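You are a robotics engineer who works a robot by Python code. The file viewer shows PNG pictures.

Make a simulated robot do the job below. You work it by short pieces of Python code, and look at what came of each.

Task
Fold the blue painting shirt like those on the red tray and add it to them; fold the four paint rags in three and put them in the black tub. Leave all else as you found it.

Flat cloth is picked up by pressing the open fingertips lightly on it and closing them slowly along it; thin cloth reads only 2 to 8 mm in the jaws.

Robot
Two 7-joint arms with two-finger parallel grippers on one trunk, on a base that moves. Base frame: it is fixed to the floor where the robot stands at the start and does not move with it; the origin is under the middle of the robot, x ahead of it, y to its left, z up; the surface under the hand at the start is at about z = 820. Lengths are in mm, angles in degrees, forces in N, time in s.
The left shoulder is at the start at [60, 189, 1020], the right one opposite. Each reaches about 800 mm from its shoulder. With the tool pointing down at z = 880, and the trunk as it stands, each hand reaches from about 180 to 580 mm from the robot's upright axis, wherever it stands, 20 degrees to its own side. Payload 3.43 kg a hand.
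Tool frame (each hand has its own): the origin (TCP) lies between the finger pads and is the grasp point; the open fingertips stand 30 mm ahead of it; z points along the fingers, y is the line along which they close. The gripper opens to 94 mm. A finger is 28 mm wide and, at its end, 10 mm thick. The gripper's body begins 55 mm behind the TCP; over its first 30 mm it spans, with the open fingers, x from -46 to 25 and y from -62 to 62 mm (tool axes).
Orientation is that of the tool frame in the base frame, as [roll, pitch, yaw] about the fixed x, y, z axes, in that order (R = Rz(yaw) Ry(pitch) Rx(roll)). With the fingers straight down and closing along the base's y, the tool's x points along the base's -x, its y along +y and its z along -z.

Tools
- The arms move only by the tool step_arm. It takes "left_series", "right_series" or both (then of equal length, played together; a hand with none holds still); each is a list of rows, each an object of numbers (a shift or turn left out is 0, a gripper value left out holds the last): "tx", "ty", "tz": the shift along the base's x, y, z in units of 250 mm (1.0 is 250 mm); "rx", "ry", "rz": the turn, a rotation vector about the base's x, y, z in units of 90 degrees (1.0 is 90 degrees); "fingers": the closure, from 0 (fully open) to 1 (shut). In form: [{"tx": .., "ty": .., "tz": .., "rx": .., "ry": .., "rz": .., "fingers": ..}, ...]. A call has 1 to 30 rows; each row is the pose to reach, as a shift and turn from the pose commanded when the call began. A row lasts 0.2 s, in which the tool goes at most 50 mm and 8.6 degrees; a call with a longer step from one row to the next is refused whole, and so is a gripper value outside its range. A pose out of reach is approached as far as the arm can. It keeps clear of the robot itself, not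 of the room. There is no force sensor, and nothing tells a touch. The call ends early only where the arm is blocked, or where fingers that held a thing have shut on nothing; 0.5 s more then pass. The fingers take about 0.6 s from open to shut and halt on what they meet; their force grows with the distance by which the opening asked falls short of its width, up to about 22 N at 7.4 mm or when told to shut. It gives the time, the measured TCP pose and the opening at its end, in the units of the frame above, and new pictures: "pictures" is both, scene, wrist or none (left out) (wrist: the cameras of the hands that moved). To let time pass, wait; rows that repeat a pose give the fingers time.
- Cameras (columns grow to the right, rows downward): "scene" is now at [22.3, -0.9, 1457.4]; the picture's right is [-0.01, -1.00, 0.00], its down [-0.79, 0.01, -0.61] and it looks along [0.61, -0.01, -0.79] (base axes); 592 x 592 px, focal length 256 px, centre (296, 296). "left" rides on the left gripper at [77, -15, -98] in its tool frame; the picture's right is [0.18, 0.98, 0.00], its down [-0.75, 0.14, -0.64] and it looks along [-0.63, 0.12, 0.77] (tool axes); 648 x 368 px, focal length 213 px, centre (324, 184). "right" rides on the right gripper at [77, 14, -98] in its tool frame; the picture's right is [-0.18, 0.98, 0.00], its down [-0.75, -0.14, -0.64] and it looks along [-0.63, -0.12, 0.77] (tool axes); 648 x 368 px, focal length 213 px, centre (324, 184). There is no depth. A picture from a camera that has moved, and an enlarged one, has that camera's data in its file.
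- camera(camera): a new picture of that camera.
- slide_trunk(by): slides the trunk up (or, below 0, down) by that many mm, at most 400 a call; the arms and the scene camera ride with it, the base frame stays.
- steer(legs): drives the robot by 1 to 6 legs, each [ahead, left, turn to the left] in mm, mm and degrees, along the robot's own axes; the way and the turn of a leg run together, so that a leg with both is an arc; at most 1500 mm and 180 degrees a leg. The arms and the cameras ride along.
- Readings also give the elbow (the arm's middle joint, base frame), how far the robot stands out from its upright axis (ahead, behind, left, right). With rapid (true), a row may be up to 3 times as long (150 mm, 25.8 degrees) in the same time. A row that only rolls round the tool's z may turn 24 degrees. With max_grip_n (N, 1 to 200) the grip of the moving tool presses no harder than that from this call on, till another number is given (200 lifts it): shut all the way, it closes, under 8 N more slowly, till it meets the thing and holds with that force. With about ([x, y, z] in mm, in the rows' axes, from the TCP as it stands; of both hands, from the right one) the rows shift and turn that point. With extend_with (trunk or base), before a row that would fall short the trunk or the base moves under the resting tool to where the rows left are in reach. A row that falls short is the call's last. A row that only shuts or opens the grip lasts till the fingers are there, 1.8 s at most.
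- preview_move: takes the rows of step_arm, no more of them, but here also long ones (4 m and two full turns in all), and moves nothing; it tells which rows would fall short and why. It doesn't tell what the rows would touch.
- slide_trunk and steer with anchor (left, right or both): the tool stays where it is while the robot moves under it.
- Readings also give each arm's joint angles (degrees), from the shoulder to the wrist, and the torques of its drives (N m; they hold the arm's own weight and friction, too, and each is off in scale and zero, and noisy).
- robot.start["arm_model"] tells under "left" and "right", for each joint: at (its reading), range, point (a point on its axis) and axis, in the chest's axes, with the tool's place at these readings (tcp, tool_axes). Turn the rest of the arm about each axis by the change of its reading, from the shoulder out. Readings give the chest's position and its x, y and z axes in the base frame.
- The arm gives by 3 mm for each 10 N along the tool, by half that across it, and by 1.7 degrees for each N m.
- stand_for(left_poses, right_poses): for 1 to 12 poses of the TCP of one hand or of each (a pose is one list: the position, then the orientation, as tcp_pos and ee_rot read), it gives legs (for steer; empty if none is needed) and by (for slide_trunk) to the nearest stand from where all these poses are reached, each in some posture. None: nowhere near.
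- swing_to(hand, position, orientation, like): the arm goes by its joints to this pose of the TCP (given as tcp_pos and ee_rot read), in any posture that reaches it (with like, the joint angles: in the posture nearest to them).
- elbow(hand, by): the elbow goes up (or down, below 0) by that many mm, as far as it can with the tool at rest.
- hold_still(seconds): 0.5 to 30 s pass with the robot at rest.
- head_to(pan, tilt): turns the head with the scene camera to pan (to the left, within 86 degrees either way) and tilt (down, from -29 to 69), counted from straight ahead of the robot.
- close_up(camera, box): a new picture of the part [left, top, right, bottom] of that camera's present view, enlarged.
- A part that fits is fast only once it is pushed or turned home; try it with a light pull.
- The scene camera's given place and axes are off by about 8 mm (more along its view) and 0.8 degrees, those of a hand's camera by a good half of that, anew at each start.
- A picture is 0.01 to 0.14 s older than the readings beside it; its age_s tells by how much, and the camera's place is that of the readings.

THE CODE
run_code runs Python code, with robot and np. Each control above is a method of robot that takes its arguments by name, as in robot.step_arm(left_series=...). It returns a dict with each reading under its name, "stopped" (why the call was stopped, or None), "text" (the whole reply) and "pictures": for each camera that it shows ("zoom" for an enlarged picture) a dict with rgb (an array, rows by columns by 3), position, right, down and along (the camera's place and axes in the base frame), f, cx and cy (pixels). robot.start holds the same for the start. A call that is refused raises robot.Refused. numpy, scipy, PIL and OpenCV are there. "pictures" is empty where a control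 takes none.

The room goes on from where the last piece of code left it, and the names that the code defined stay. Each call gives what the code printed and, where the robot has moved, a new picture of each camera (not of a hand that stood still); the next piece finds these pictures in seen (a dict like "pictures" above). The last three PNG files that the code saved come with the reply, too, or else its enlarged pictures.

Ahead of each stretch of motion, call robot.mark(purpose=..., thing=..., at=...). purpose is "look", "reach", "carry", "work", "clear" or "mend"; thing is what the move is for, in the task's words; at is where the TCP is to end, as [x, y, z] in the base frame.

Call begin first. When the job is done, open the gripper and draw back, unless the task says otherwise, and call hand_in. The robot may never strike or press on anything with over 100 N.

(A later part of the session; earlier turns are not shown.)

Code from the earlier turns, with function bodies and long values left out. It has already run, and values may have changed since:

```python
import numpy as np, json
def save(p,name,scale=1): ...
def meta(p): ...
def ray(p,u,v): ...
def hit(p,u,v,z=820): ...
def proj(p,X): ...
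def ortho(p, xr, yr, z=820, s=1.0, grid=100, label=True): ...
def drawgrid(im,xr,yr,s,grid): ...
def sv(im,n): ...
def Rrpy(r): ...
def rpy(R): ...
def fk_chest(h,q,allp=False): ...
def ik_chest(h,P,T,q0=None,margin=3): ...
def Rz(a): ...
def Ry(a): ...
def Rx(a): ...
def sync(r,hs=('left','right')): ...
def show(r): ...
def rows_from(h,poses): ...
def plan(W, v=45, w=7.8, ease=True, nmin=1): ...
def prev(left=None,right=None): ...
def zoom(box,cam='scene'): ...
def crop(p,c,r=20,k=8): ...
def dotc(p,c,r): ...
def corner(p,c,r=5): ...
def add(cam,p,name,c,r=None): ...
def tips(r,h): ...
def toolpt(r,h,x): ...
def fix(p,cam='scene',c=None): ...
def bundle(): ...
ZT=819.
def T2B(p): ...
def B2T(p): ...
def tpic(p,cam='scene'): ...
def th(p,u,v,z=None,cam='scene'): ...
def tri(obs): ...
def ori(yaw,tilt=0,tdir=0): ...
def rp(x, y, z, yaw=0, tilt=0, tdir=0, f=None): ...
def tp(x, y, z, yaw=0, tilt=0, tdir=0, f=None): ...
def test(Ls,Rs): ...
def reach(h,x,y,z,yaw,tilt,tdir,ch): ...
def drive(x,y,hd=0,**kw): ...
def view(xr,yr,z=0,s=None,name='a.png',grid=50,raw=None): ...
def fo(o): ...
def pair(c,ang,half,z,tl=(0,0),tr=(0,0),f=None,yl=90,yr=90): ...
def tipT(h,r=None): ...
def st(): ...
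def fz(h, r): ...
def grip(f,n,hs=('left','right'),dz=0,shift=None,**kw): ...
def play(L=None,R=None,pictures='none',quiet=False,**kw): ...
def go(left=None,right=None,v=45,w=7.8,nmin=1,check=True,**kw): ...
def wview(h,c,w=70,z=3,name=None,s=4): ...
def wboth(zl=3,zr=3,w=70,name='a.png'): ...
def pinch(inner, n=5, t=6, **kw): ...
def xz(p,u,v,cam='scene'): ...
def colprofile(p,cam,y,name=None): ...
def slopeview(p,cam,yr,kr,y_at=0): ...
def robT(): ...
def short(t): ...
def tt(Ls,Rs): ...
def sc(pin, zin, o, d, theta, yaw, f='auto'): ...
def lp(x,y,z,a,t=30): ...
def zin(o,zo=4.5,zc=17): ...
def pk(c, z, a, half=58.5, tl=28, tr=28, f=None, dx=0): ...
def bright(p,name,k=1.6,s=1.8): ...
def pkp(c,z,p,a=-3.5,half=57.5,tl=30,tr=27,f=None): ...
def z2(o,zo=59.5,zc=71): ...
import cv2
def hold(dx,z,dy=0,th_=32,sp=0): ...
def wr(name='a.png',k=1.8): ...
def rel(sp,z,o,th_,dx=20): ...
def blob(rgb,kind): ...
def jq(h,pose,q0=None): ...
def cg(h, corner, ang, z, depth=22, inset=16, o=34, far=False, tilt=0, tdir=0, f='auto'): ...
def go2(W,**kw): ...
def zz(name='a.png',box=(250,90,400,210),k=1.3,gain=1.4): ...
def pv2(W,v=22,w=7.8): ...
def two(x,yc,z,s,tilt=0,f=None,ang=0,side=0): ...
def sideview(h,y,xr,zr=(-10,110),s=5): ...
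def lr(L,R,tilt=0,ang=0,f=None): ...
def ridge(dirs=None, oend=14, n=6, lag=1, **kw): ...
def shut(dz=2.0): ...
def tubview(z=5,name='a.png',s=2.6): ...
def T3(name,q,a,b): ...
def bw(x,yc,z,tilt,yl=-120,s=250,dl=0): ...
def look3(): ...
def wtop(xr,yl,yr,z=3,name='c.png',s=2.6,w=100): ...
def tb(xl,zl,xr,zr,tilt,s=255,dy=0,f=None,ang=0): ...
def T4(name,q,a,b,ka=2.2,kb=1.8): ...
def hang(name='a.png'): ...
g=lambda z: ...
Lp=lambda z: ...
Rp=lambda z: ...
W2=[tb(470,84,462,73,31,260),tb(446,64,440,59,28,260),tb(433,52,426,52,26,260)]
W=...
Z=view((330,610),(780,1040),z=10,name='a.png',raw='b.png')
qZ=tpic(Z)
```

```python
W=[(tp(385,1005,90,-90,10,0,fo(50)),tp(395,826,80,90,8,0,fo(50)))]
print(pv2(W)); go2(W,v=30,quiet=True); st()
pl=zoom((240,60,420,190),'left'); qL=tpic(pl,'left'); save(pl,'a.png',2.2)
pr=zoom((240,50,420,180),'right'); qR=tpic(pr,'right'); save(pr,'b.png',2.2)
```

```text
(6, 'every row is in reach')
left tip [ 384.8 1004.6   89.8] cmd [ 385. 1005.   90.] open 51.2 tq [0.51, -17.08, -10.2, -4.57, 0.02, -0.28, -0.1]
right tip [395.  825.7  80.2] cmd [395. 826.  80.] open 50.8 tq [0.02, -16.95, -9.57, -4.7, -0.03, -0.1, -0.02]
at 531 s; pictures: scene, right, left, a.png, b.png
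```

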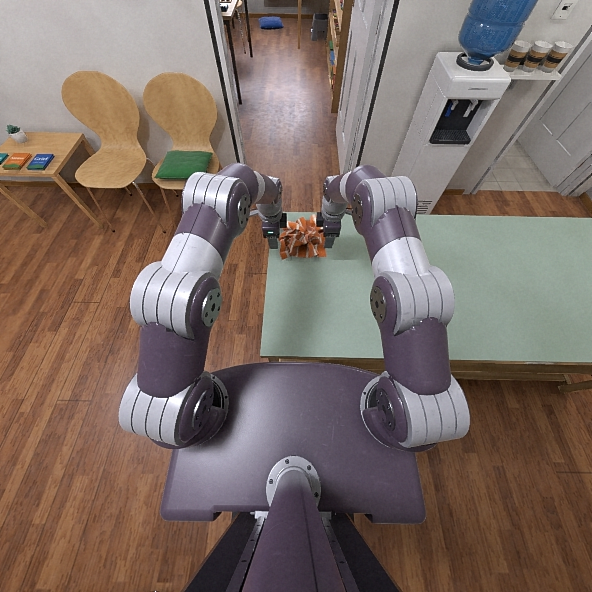

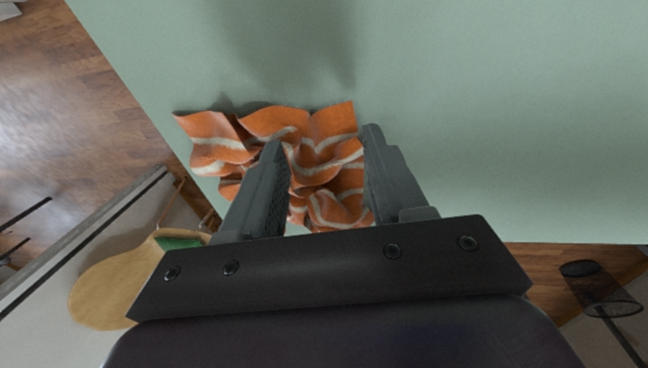

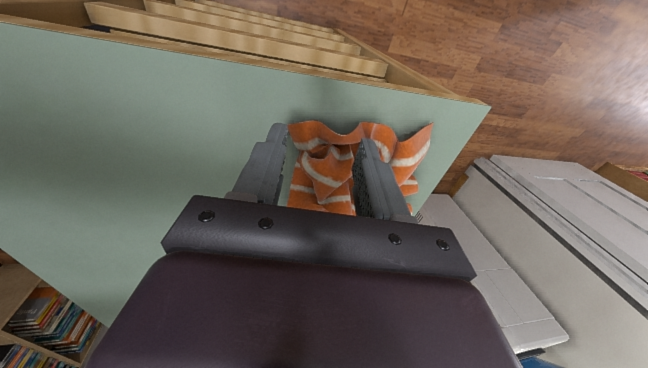

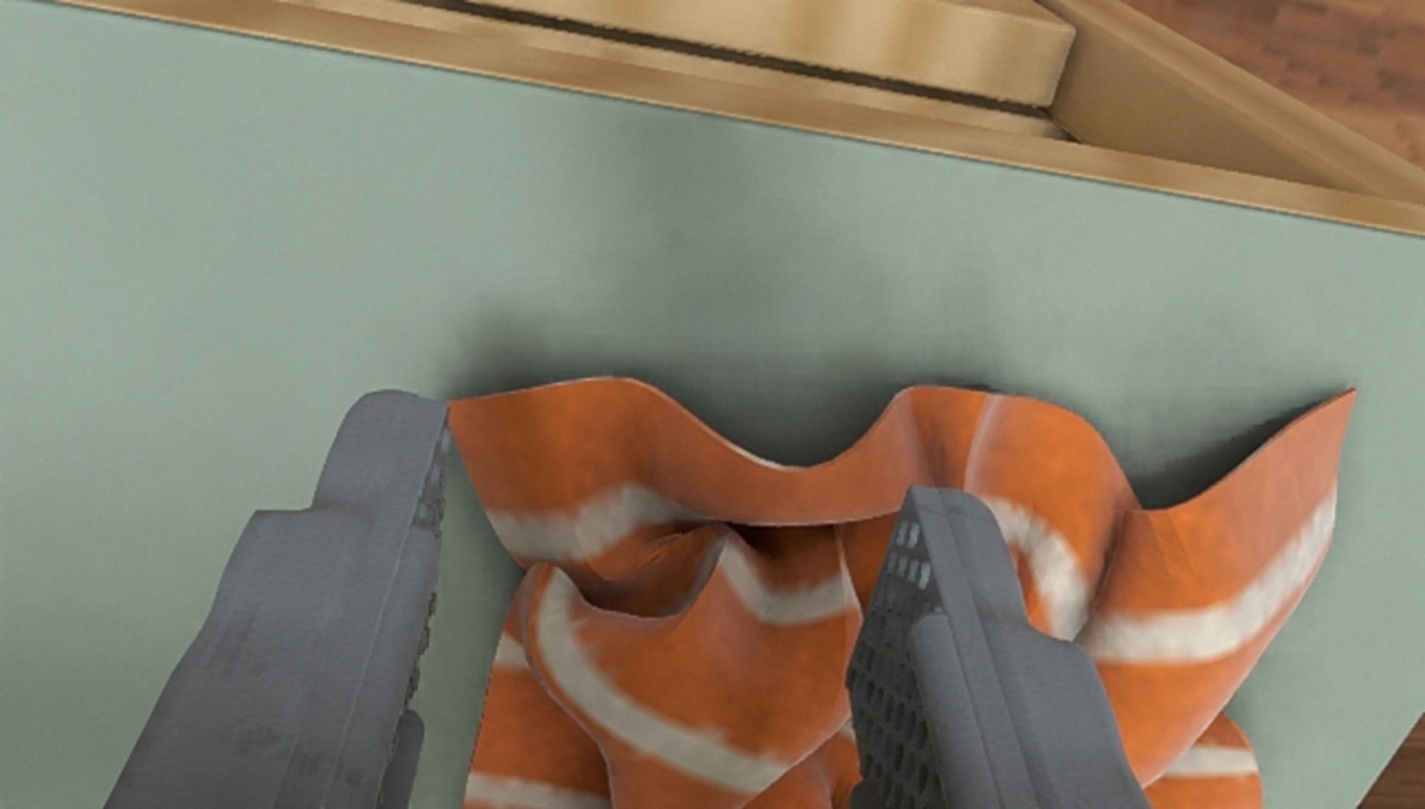

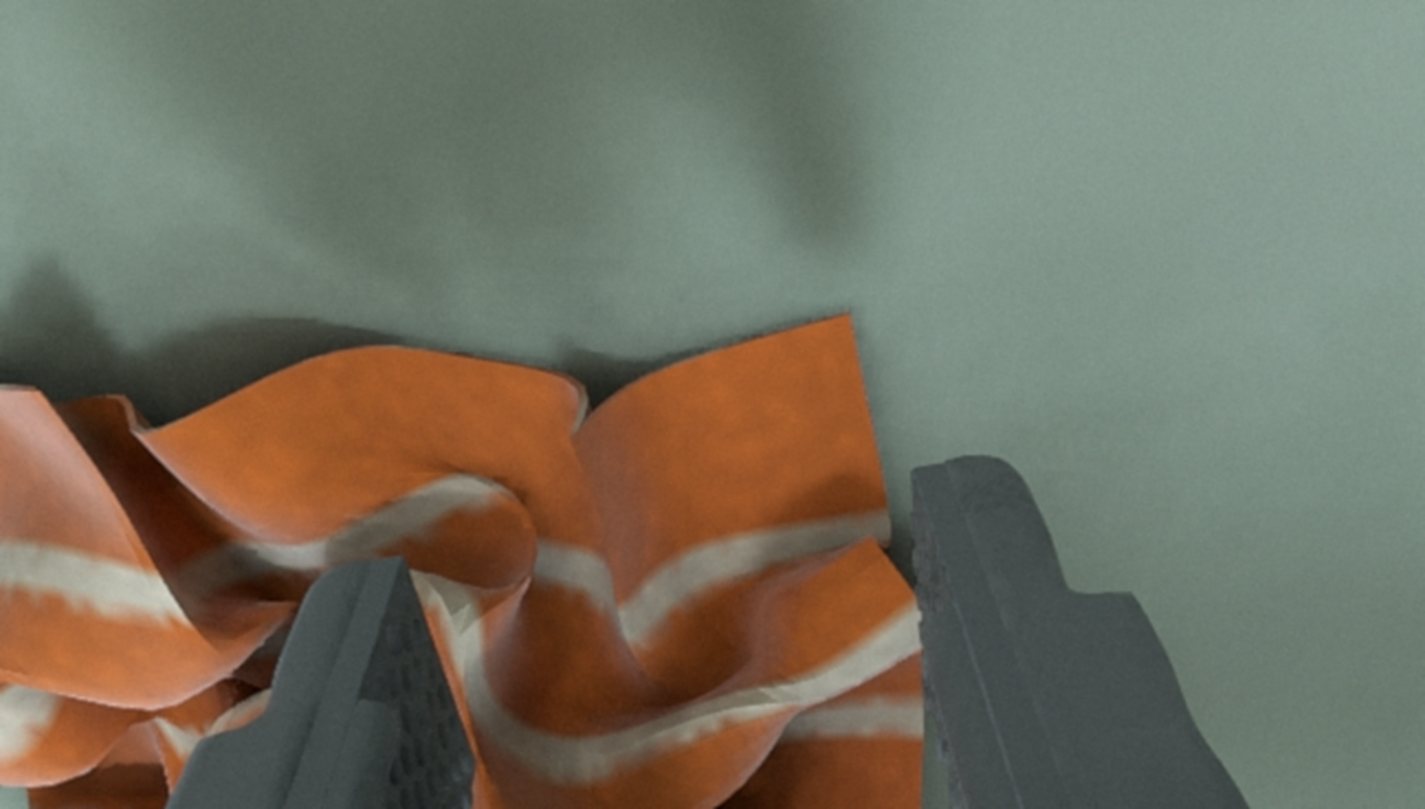

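```python
def match(q,poly,pts,ka=2.2,kb=1.8):
    poly=np.array(poly,float); dense=np.vstack([np.linspace(a,b,20) for a,b in zip(poly[:-1],poly[1:])])
    for b in pts:
        best=[]
        for a in dense:
            X,e=tri([(q,a/ka),(qZ,np.array(b)/kb)]); best.append((np.linalg.norm(e[1]),a,X))
        best.sort(key=lambda t:t[0]); e,a,X=best[0]; print(b,a.round(),(X-[0,0,ZT]).round(1),round(e,1))
T4('L corner',qL,(448,402),(272,847)); T4('L far corner',qL,(1355,388),(218,378))
T4('L v1',qL,(620,378),(233,745)); T4('L crest',qL,(795,468),(228,602)); T4('L v',qL,(915,388),(228,602)); T4('L p',qL,(990,395),(212,553));T4('L p2',qL,(915,388),(228,600))
T4('L s1 edge',qL,(500,535),(350,808)); T4('L s1 v1',qL,(630,495),(325,738))
T4('R corner',qR,(850,314),(847,805)); T4('R crest',qR,(575,432),(828,650)); T4('R s7 crest',qR,(628,640),(710,655)); T4('R s7 edge',qR,(888,525),(730,808)); T4('R crest2',qR,(140,432),(845,473))
wtop((330,520),990,830,z=3,name='c.png',s=4,w=70)
```

```text
L corner [ 3.657e+02  9.799e+02 -7.000e-01] [array([-3.6, -5.9]), array([ 3.7, -3.5])]
L far corner [ 533.  1004.5    8.4] [array([-3.6, -2.1]), array([ 0.5, -3.2])]
L v1 [393.  991.9   9.6] [array([-3.3, -5.4]), array([ 3. , -3.3])]
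L crest [416.2 993.7  41.8] [array([-2.2, -2.9]), array([ 1.3, -2.1])]
L v [445.  996.1   9.9] [array([-3.7, -4.8]), array([ 2.4, -3.9])]
L p [ 453.7 1000.8   20.7] [array([-3.9, -4.6]), array([ 2.1, -3.9])]
L p2 [445.  996.2  10.5] [array([-3.3, -4.3]), array([ 2.2, -3.5])]
L s1 edge [376.1 958.1   5.2] [array([-4.7, -6.6]), array([ 4.1, -4.9])]
L s1 v1 [400.  966.9   4.3] [array([-2.6, -3.6]), array([ 2.1, -2.8])]
R corner [378.8 821.5   3.8] [array([ 0.7, -1.4]), array([-0.7, -0.6])]
R crest [418.1 826.8  22.3] [array([-0.4,  0.6]), array([0.3, 0.4])]
R s7 crest [416.6 860.7  22.8] [array([ 2. , -2.4]), array([-1. , -1.9])]
R s7 edge [375.9 854.5   5.5] [array([ 1.1, -1.6]), array([-0.9, -1. ])]
R crest2 [485.9 819.3  20.5] [array([-0.4,  0.3]), array([0.1, 0.3])]
at 531 s; pictures: c.png
```

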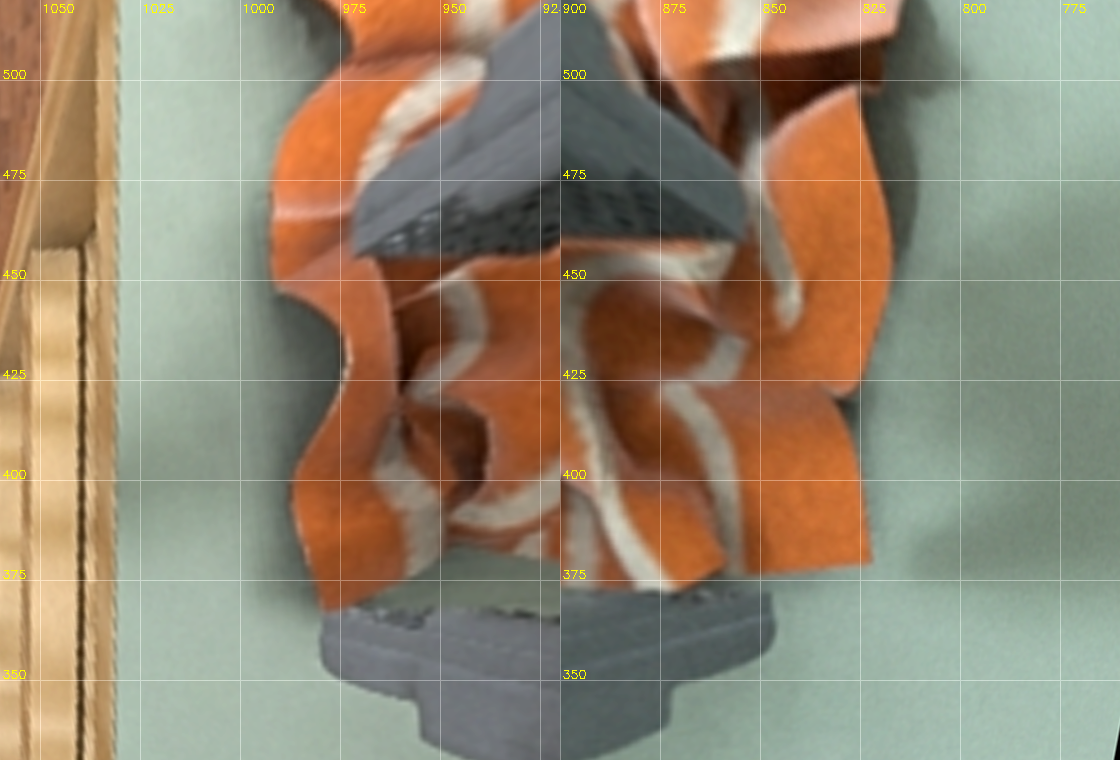

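```python
robot.mark(purpose='reach',thing='orange paint rag, near corners',at=T2B([415,910,ZT+38]).tolist())
Lp=lambda z: tp(420,987,z,-80,9,10,fo(54))
Rp=lambda z: tp(411,835,z,90,8,0,fo(29))
W=[(tp(412,990,58,-82,9,8,fo(54)),tp(406,834,50,90,8,0,fo(31))),(Lp(11),Rp(9))]
print(pv2(W)); go2(W,v=22,quiet=True); st()
zz('a.png',box=(240,80,410,200),k=1.25,gain=1.2)
```

```text
(6, 'every row is in reach')
left tip [420.  986.7  10.9] cmd [420. 987.  11.] open 54.1 tq [0.25, -18.76, -10.18, -4.5, 0.06, -0.28, -0.09]
right tip [411.  834.6   9.4] cmd [411. 835.   9.] open 28.1 tq [0.19, -18.21, -9.85, -4.58, 0.02, -0.18, -0.04]
at 533 s; pictures: scene, right, left, a.png
```

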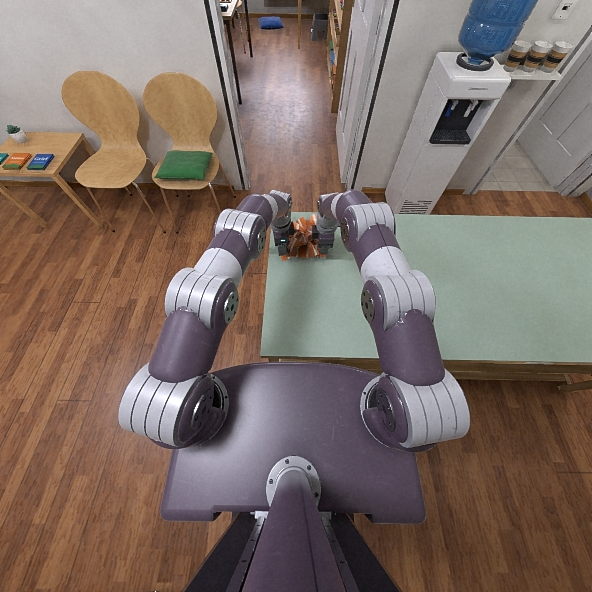

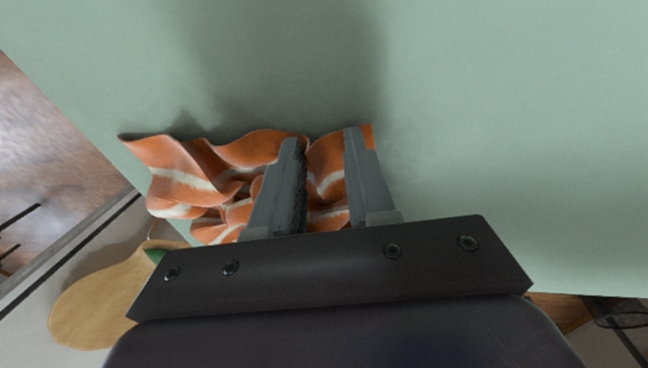

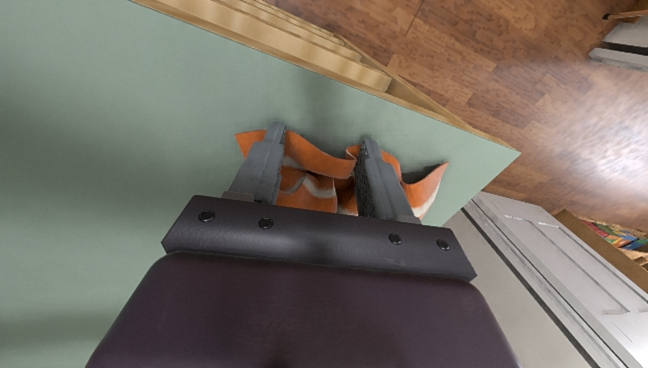

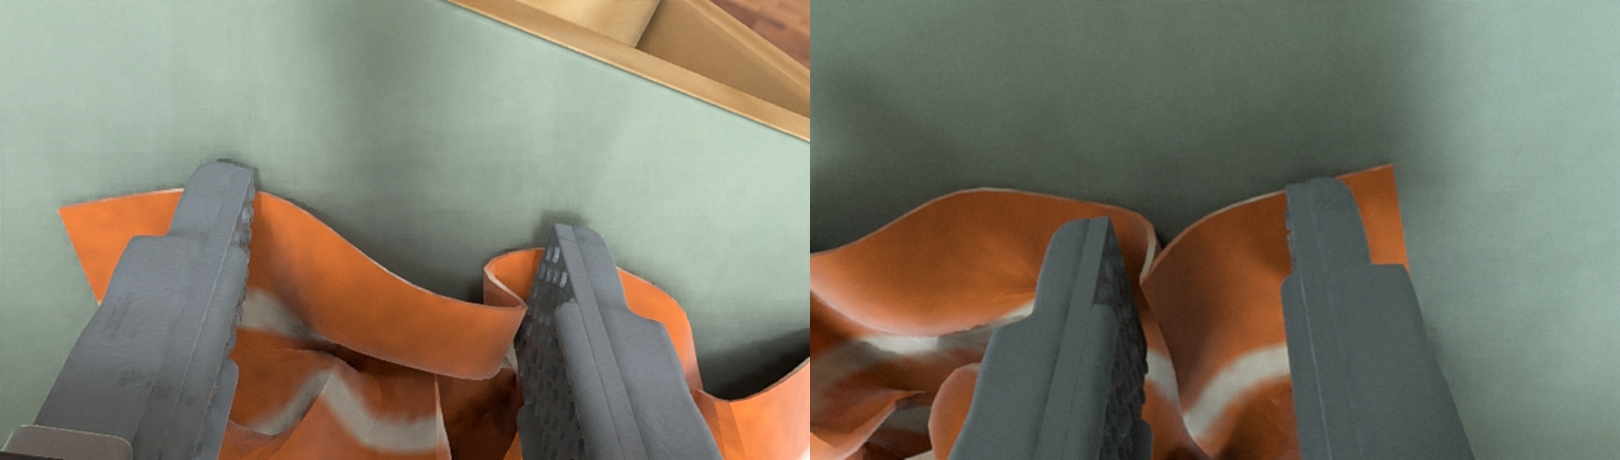

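```python
n=5; L=[];R=[]
for i in range(1,n+1):
    a=i/n
    L.append(tp(420+17*a*np.cos(np.radians(10)),987+17*a*np.sin(np.radians(10)),11+1.5*a,-80,9,10,fo(54-46*a)))
    R.append(tp(411+6*a,835,9,90,8,0,fo(28-20*a)))
L+=[(L[-1][0],L[-1][1],1.0)]*2; R+=[(R[-1][0],R[-1][1],1.0)]*2
try: play(L,R,quiet=True)
except RuntimeError as e: print(e)
st()
zz('b.png',box=(250,90,400,200),k=1.25,gain=1.2)
robot.mark(purpose='work',thing='orange paint rag',at=T2B([400,890,ZT+300]).tolist())
W=[lr((428,995,70),(415,815,75),12,3),lr((405,1000,165),(400,785,185),20,0),lr((385,995,250),(385,755,272),27,0)]
print(pv2(W)); go2(W,v=28,quiet=True); st()
def hang2(box=(225,150,385,310),name='a.png'):
    p=zoom(box); A=np.clip(cv2.resize(p['rgb'],None,fx=1.6,fy=1.6,interpolation=cv2.INTER_CUBIC)*1.2,0,255).astype(np.uint8)
    B=np.vstack([np.clip(cv2.resize(zoom((235,40,405,210),h)['rgb'][:,140:508],(A.shape[0]//2,A.shape[0]//2),interpolation=cv2.INTER_CUBIC)*1.2,0,255).astype(np.uint8) for h in('left','right')])
    sv(np.hstack([A[:B.shape[0]],B]),name); return p
hang2()
```

```text
left tip [437.5 989.2  11.8] cmd [436.7 990.   12.5] open 6.3 tq [0.26, -19.75, -10.34, -4.84, -0.1, -0.3, -0.03]
right tip [417.2 834.6   9.1] cmd [417. 835.   9.] open 2.6 tq [0.26, -18.4, -9.52, -4.28, 0.01, -0.12, -0.03]
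(14, 'every row is in reach')
left tip [384.8 994.7 249.7] cmd [385. 995. 250.] open 6.3 tq [0.85, -14.15, -10.03, -5.38, -0.41, -0.95, 0.21]
right tip [384.9 754.2 272.7] cmd [385. 755. 272.] open 2.6 tq [-0.15, -12.99, -9.09, -5.38, -0.06, -0.59, -0.03]
at 541 s; pictures: scene, right, left, b.png, a.png
```

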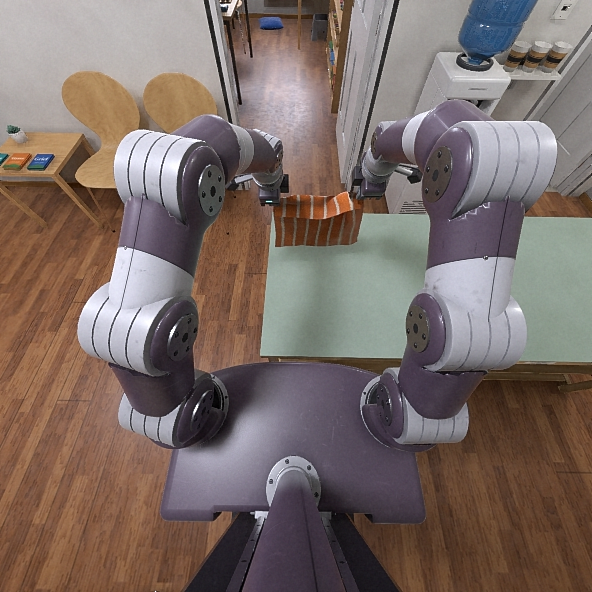

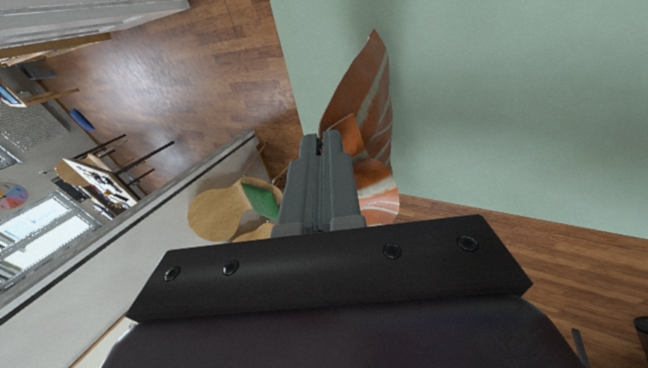

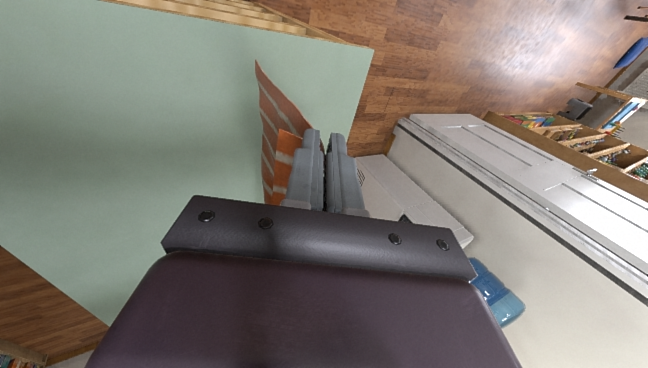

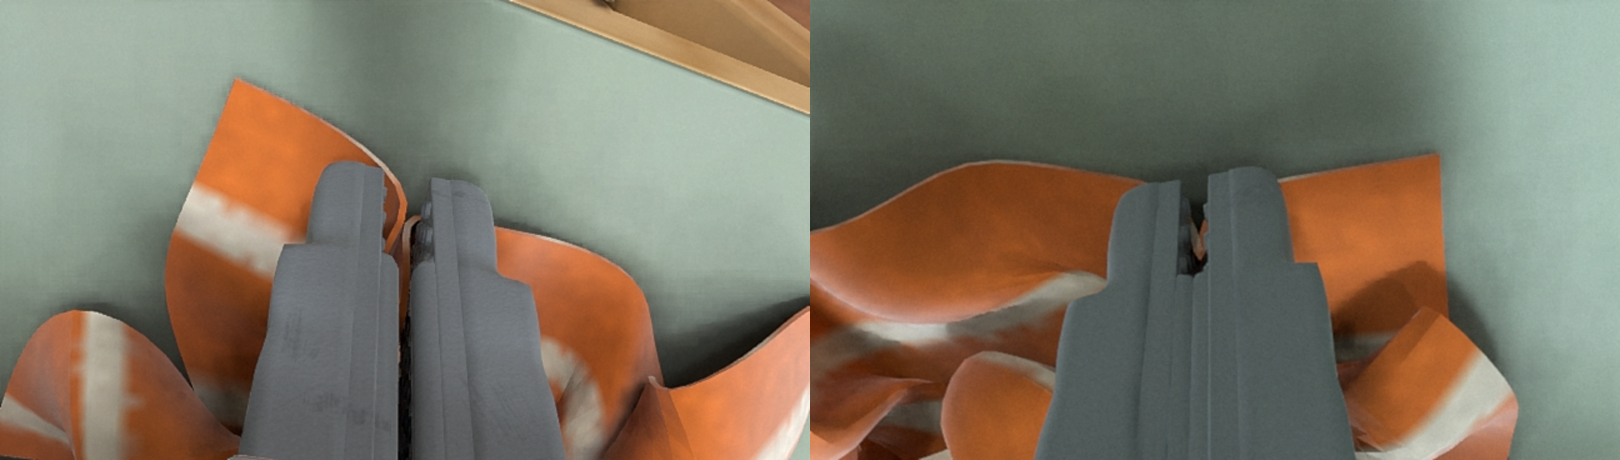

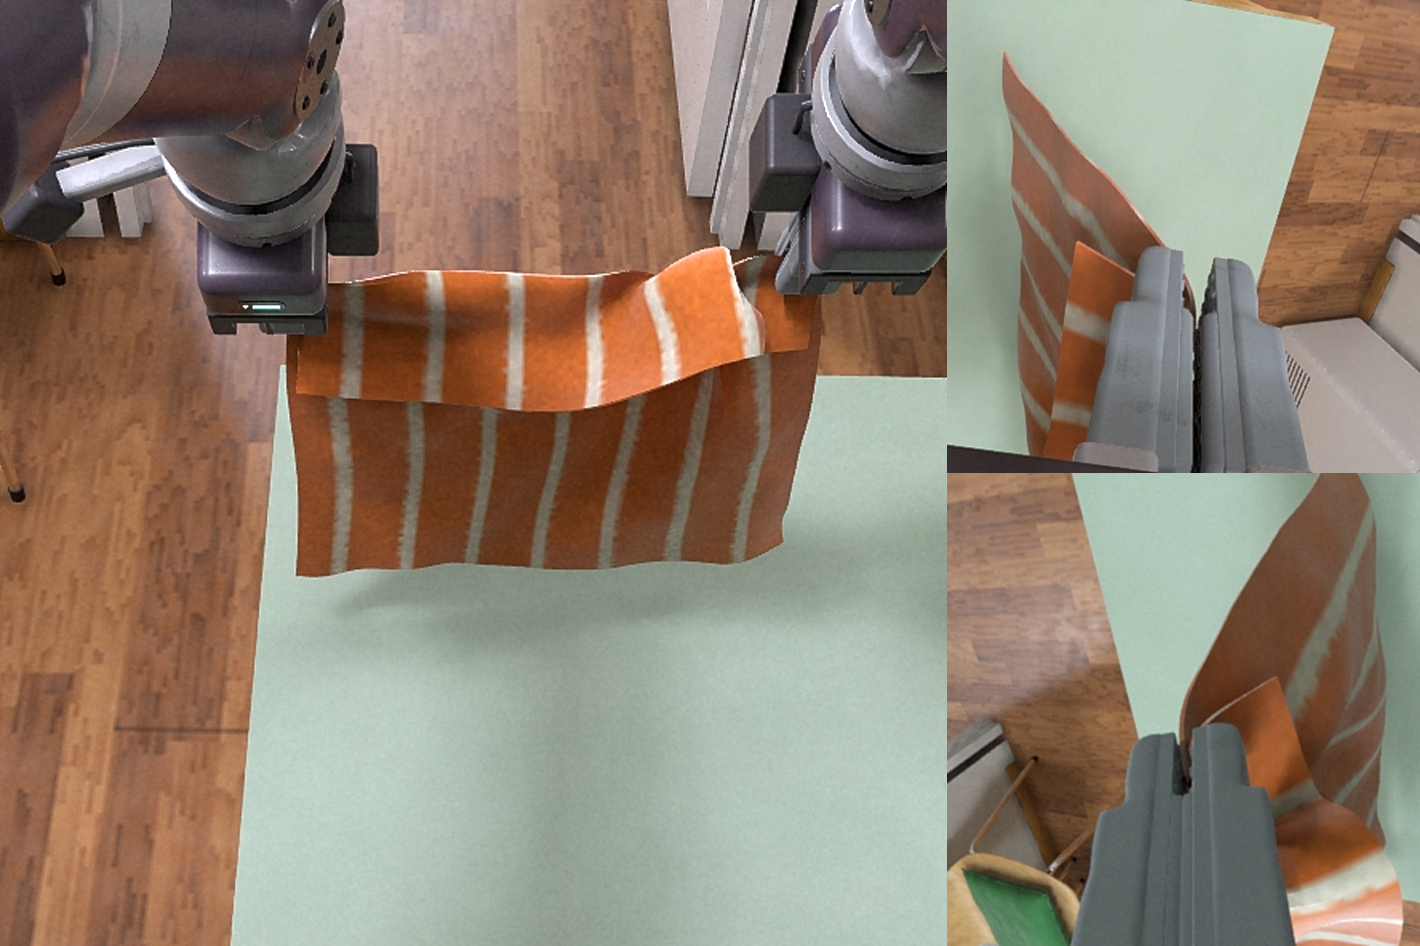

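```python
go2([lr((385,995,250),(385,731,272),27,0)],v=8,quiet=True); st()
p=zoom((260,165,380,265)); qZ=tpic(p); sv(np.clip(cv2.resize(p['rgb'],None,fx=2.2,fy=2.2,interpolation=cv2.INTER_CUBIC)*1.2,0,255).astype(np.uint8),'a.png')
pl=zoom((200,45,420,200),'left'); qL=tpic(pl,'left'); sv(np.clip(cv2.resize(pl['rgb'],None,fx=2.2,fy=2.2,interpolation=cv2.INTER_CUBIC)*1.2,0,255).astype(np.uint8),'b.png')
pr=zoom((240,20,460,190),'right'); qR=tpic(pr,'right'); sv(np.clip(cv2.resize(pr['rgb'],None,fx=2.2,fy=2.2,interpolation=cv2.INTER_CUBIC)*1.4,0,255).astype(np.uint8),'c.png')
```

```text
left tip [385.  994.3 249.8] cmd [385. 995. 250.] open 6.3 tq [0.4, -14.16, -9.99, -5.19, -0.1, -0.58, -0.07]
right tip [385.1 729.7 271.7] cmd [385. 731. 272.] open 2.6 tq [0.17, -12.95, -9.26, -5.51, -0.06, -0.57, -0.02]
at 550 s; pictures: scene, right, a.png, b.png, c.png
```

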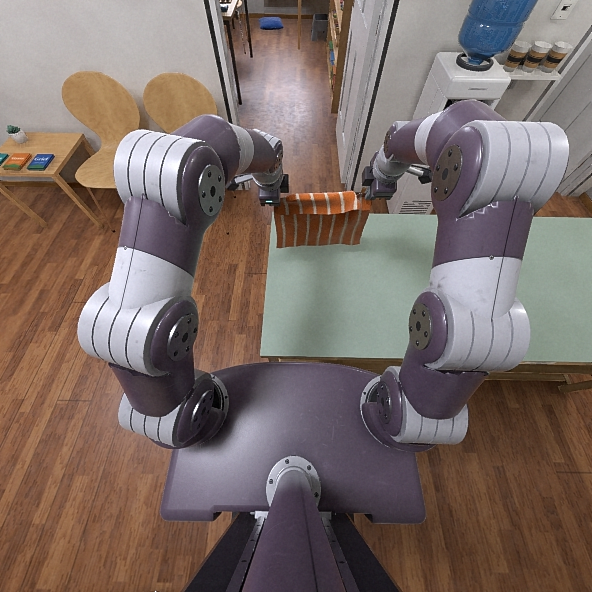

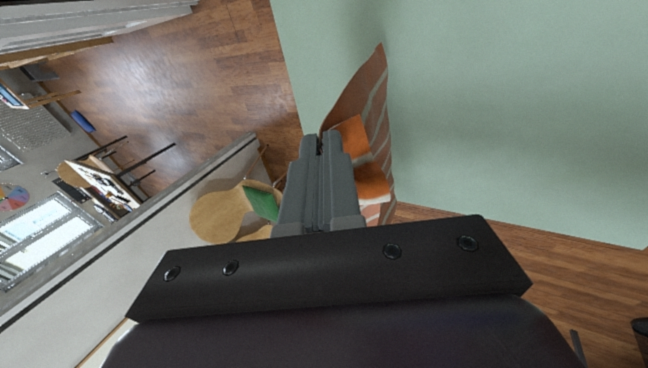

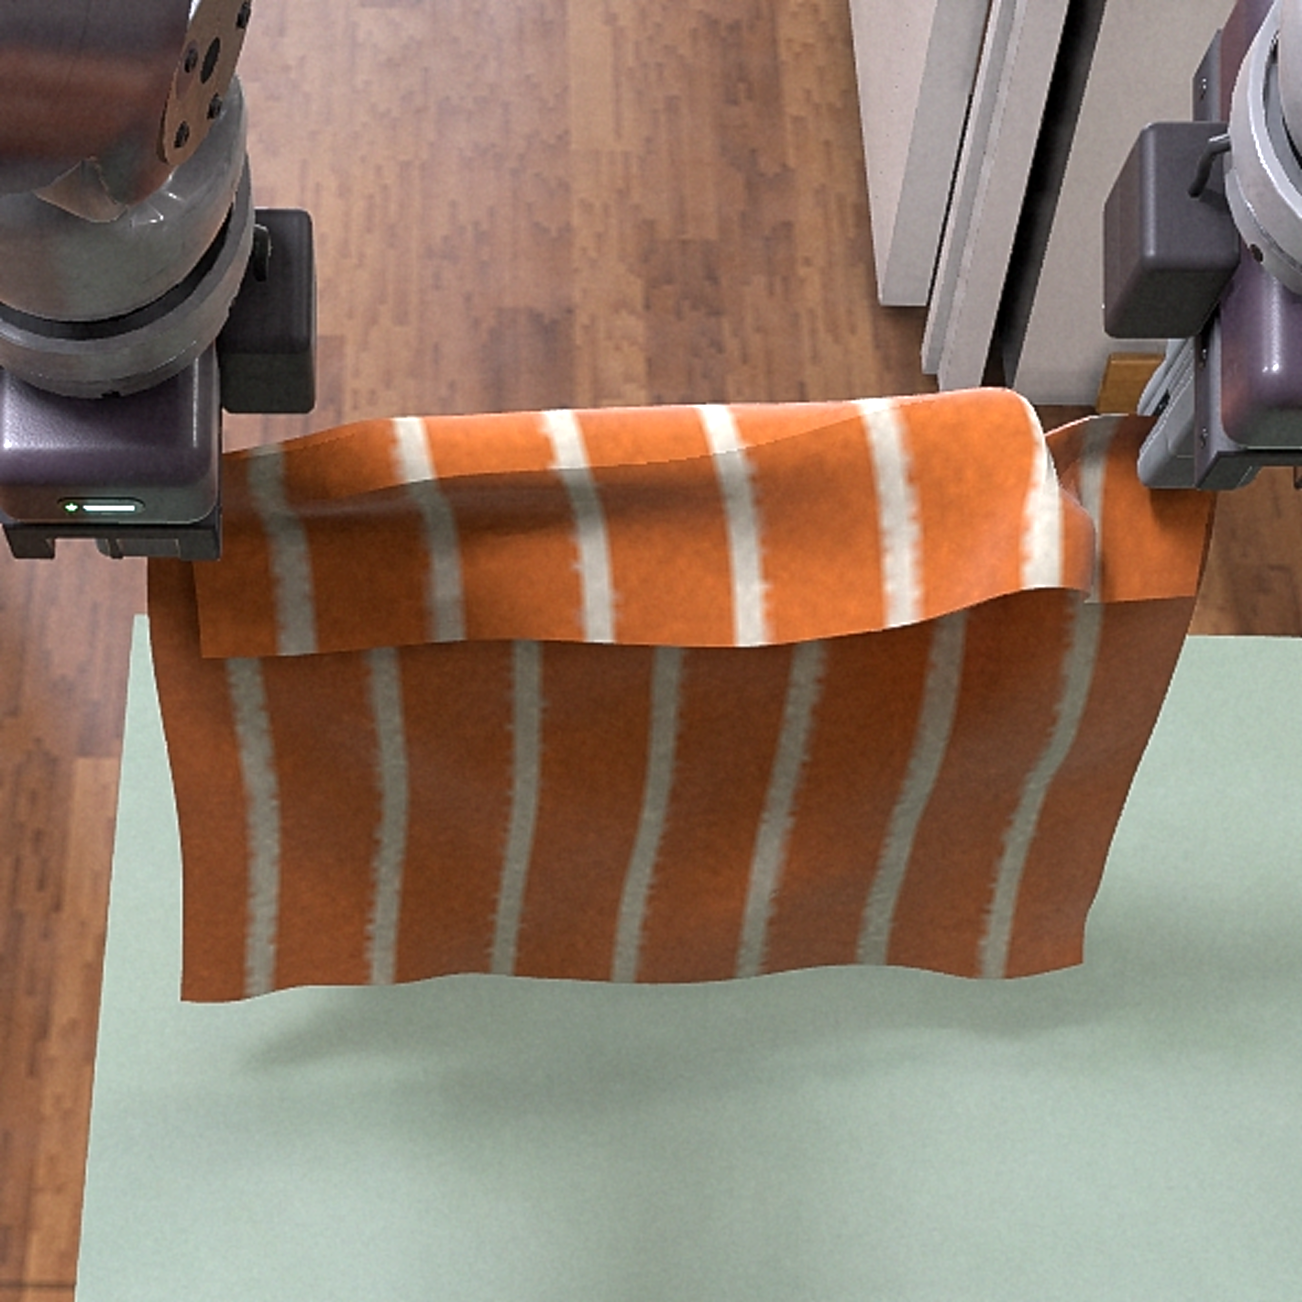

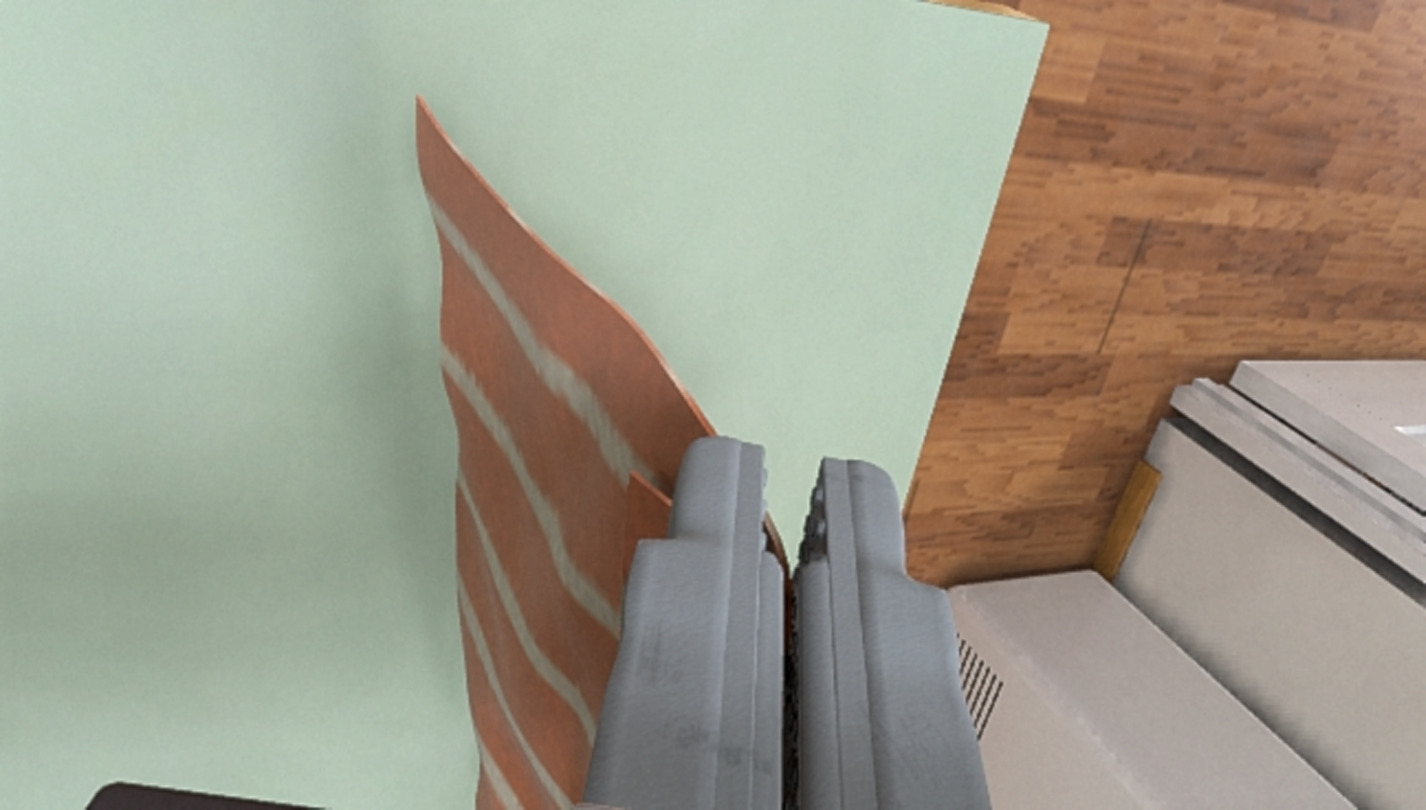

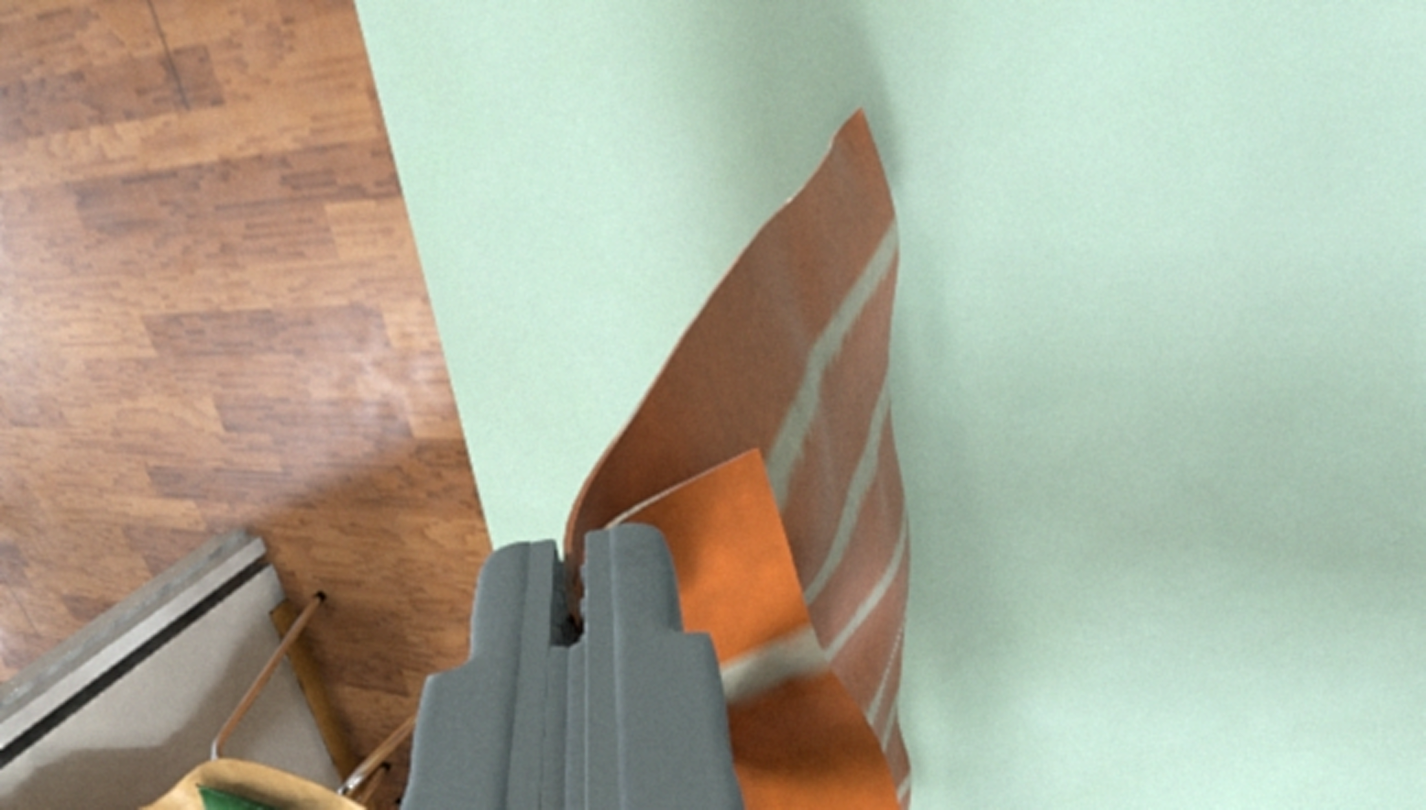

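```python
T4('hem L',qL,(417,96),(182,1000),2.2,2.2)
T4('flap L',qL,(632,474),(202,657),2.2,2.2)
T4('hem R',qR,(861,108),(1083,963),2.2,2.2)
T4('flap R',qR,(757,449),(1195,596),2.2,2.2)
T4('hem s7',qR,(897,235),(993,978),2.2,2.2)
T4('hem s1',qL,(432,205),(260,995),2.2,2.2)
T4('hem s3',qL,(458,478),(503,975),2.2,2.2)
```

```text
hem L [383.5 999.5  47.3] [array([-2.1, -3.8]), array([ 2.3, -1.5])]
flap L [380.4 983.2 202.4] [array([-10.6, -10.7]), array([ 4.7, -7.8])]
hem R [408.8 706.9  43.9] [array([ 2.2, -3.3]), array([-2. , -1.8])]
flap R [373.9 721.4 230.6] [array([ 1.9, -1.9]), array([-0.7, -1.3])]
hem s7 [397.2 738.5  49.4] [array([ 2.2, -2.8]), array([-1.9, -1.9])]
hem s1 [386.7 974.   47.4] [array([-2.6, -4. ]), array([ 2.7, -2.1])]
hem s3 [392.5 895.6  53.1] [array([-2.5, -2.8]), array([ 2.2, -2.6])]
at 550 s; pictures: none, as the robot has not moved
```

```python
robot.mark(purpose='work',thing='orange paint rag, lay it flat',at=T2B([190,863,ZT+42]).tolist())
yl,yr=994,730
def l2(a,b,t,f=None): return lr((a[0],yl,a[1]),(b[0],yr,b[1]),abs(t),0,f) if t>=0 else (tp(a[0],yl,a[1],-90,-t,180,f),tp(b[0],yr,b[1],90,-t,180,f))
W=[l2((372,214),(372,238),26),l2((335,180),(325,200),20),l2((255,112),(235,122),6),l2((194,58),(168,58),-10),l2((192,32),(166,32),-14)]
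print(pv2(W)); go2(W,v=26,quiet=True); st()
zz('b.png',box=(200,50,440,210),k=1.25,gain=1.1)
Z=view((90,430),(660,1040),z=3,name='a.png')
```

```text
(16, 'every row is in reach')
left tip [191.6 993.3  31.5] cmd [192. 994.  32.] open 6.3 tq [0.35, -13.97, -8.62, -2.88, 0.05, 0.25, -0.03]
right tip [165.1 729.2  32.1] cmd [166. 730.  32.] open 2.6 tq [0.77, -12.75, -7.26, -2.28, -0.01, 0.46, -0.07]
at 557 s; pictures: scene, right, left, b.png, a.png
```

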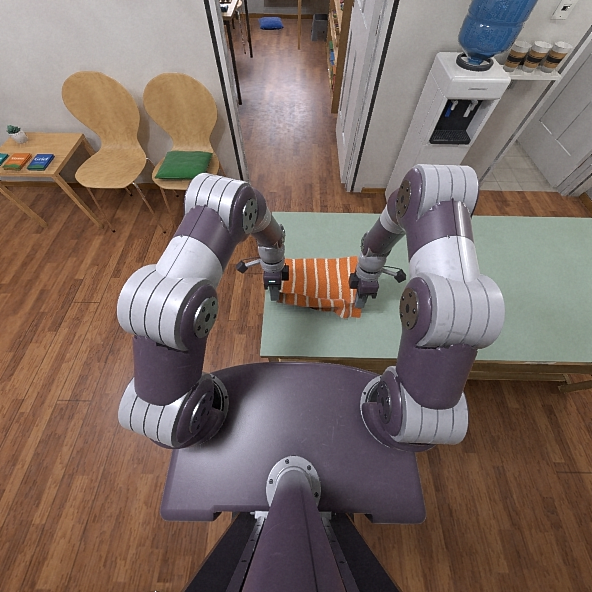

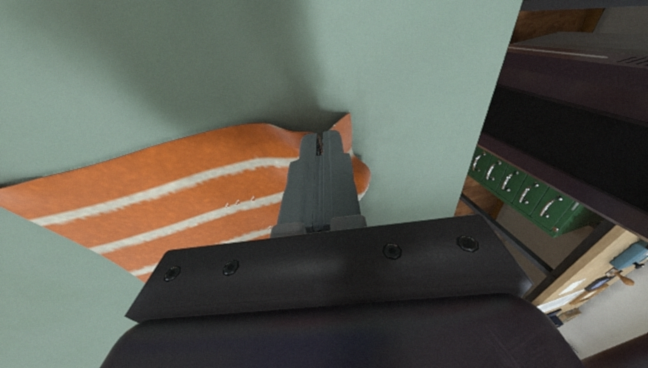

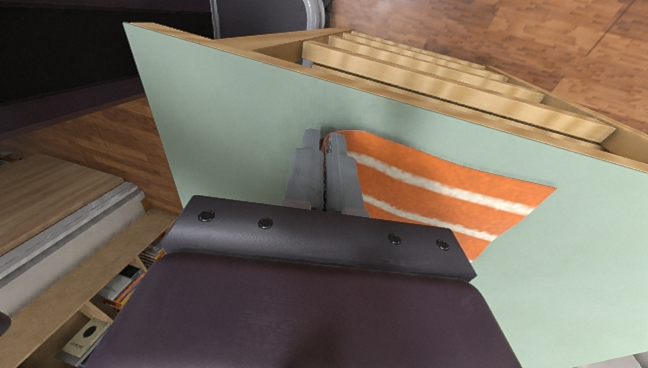

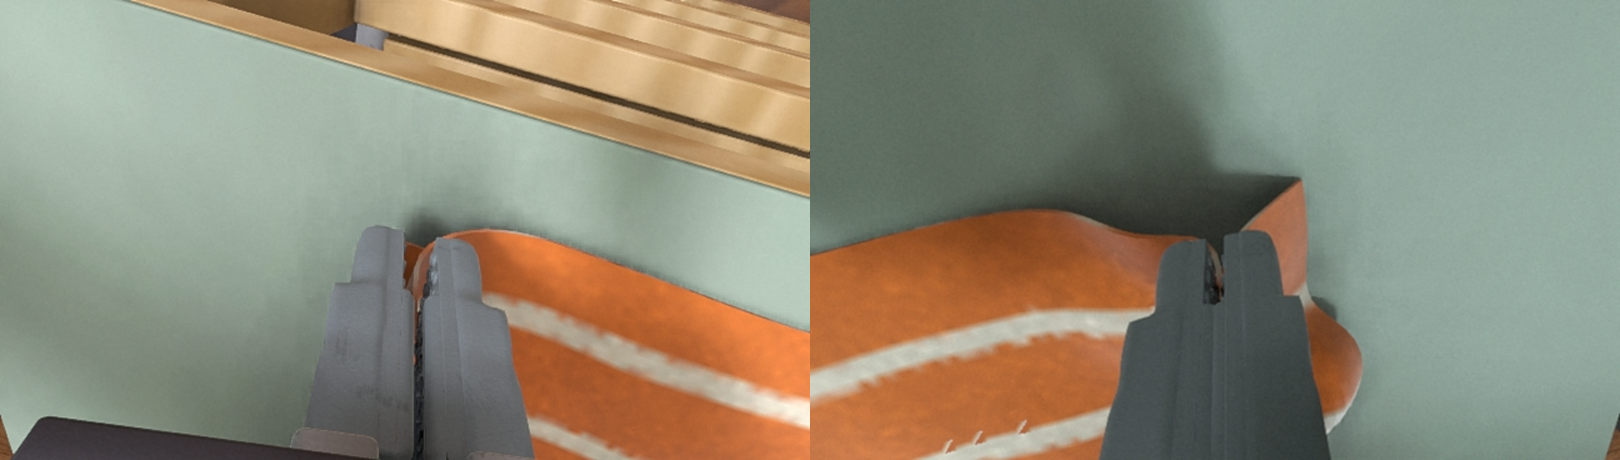

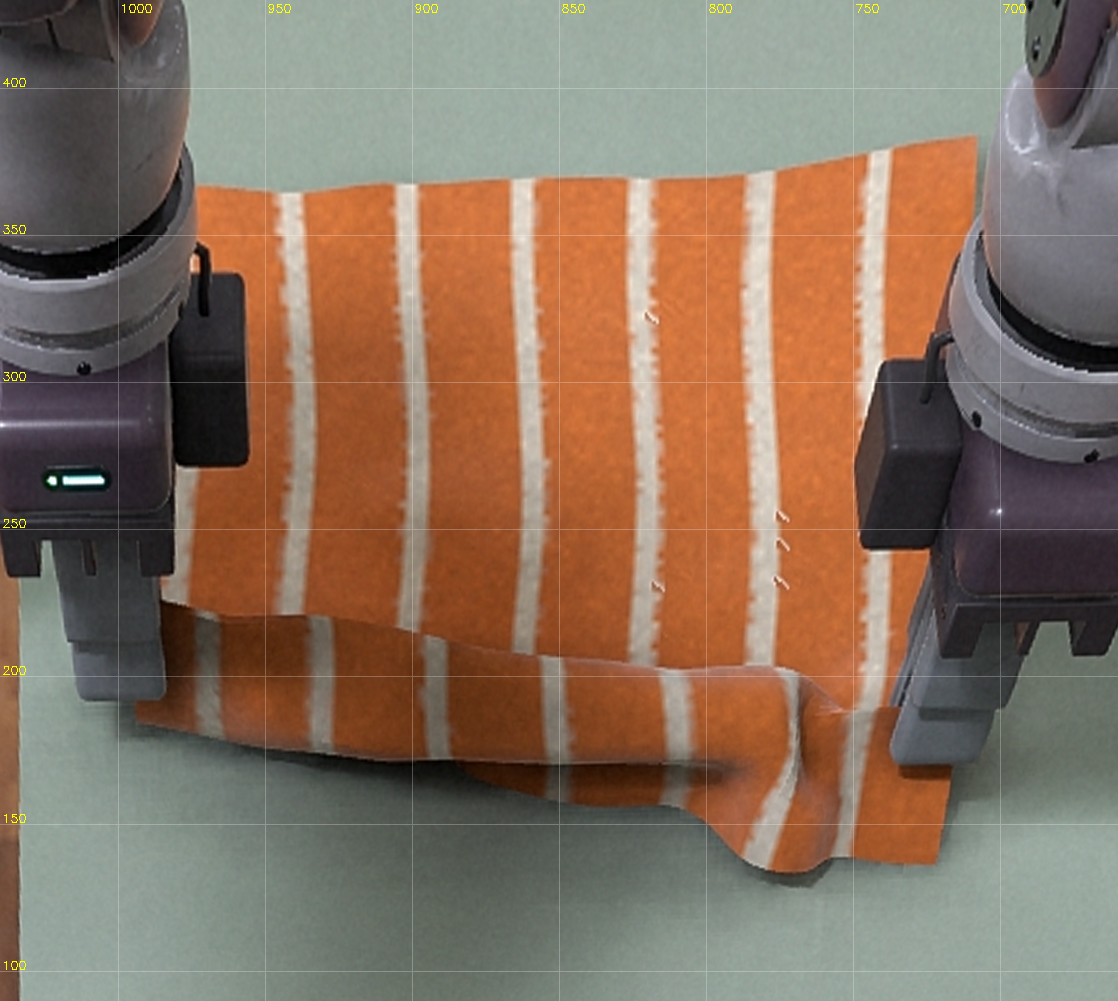

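```python
robot.mark(purpose='mend',thing='orange paint rag, near edge',at=T2B([215,994,ZT+45]).tolist())
W=[l2((196,66),(170,30),-20)]
print(pv2(W)); go2(W,v=16,quiet=True); st()
zz('b.png',box=(220,60,420,200),k=1.25,gain=1.1)
Z=view((90,330),(760,1040),z=3,name='a.png')
```

```text
(3, 'every row is in reach')
left tip [195.8 993.1  65.6] cmd [196. 994.  66.] open 6.3 tq [0.08, -15.01, -8.46, -2.88, 0.07, 0.35, -0.01]
right tip [169.7 728.7  30.3] cmd [170. 730.  30.] open 2.6 tq [0.25, -13.77, -7.3, -2.25, 0.07, 0.44, -0.03]
at 562 s; pictures: scene, right, left, b.png, a.png
```

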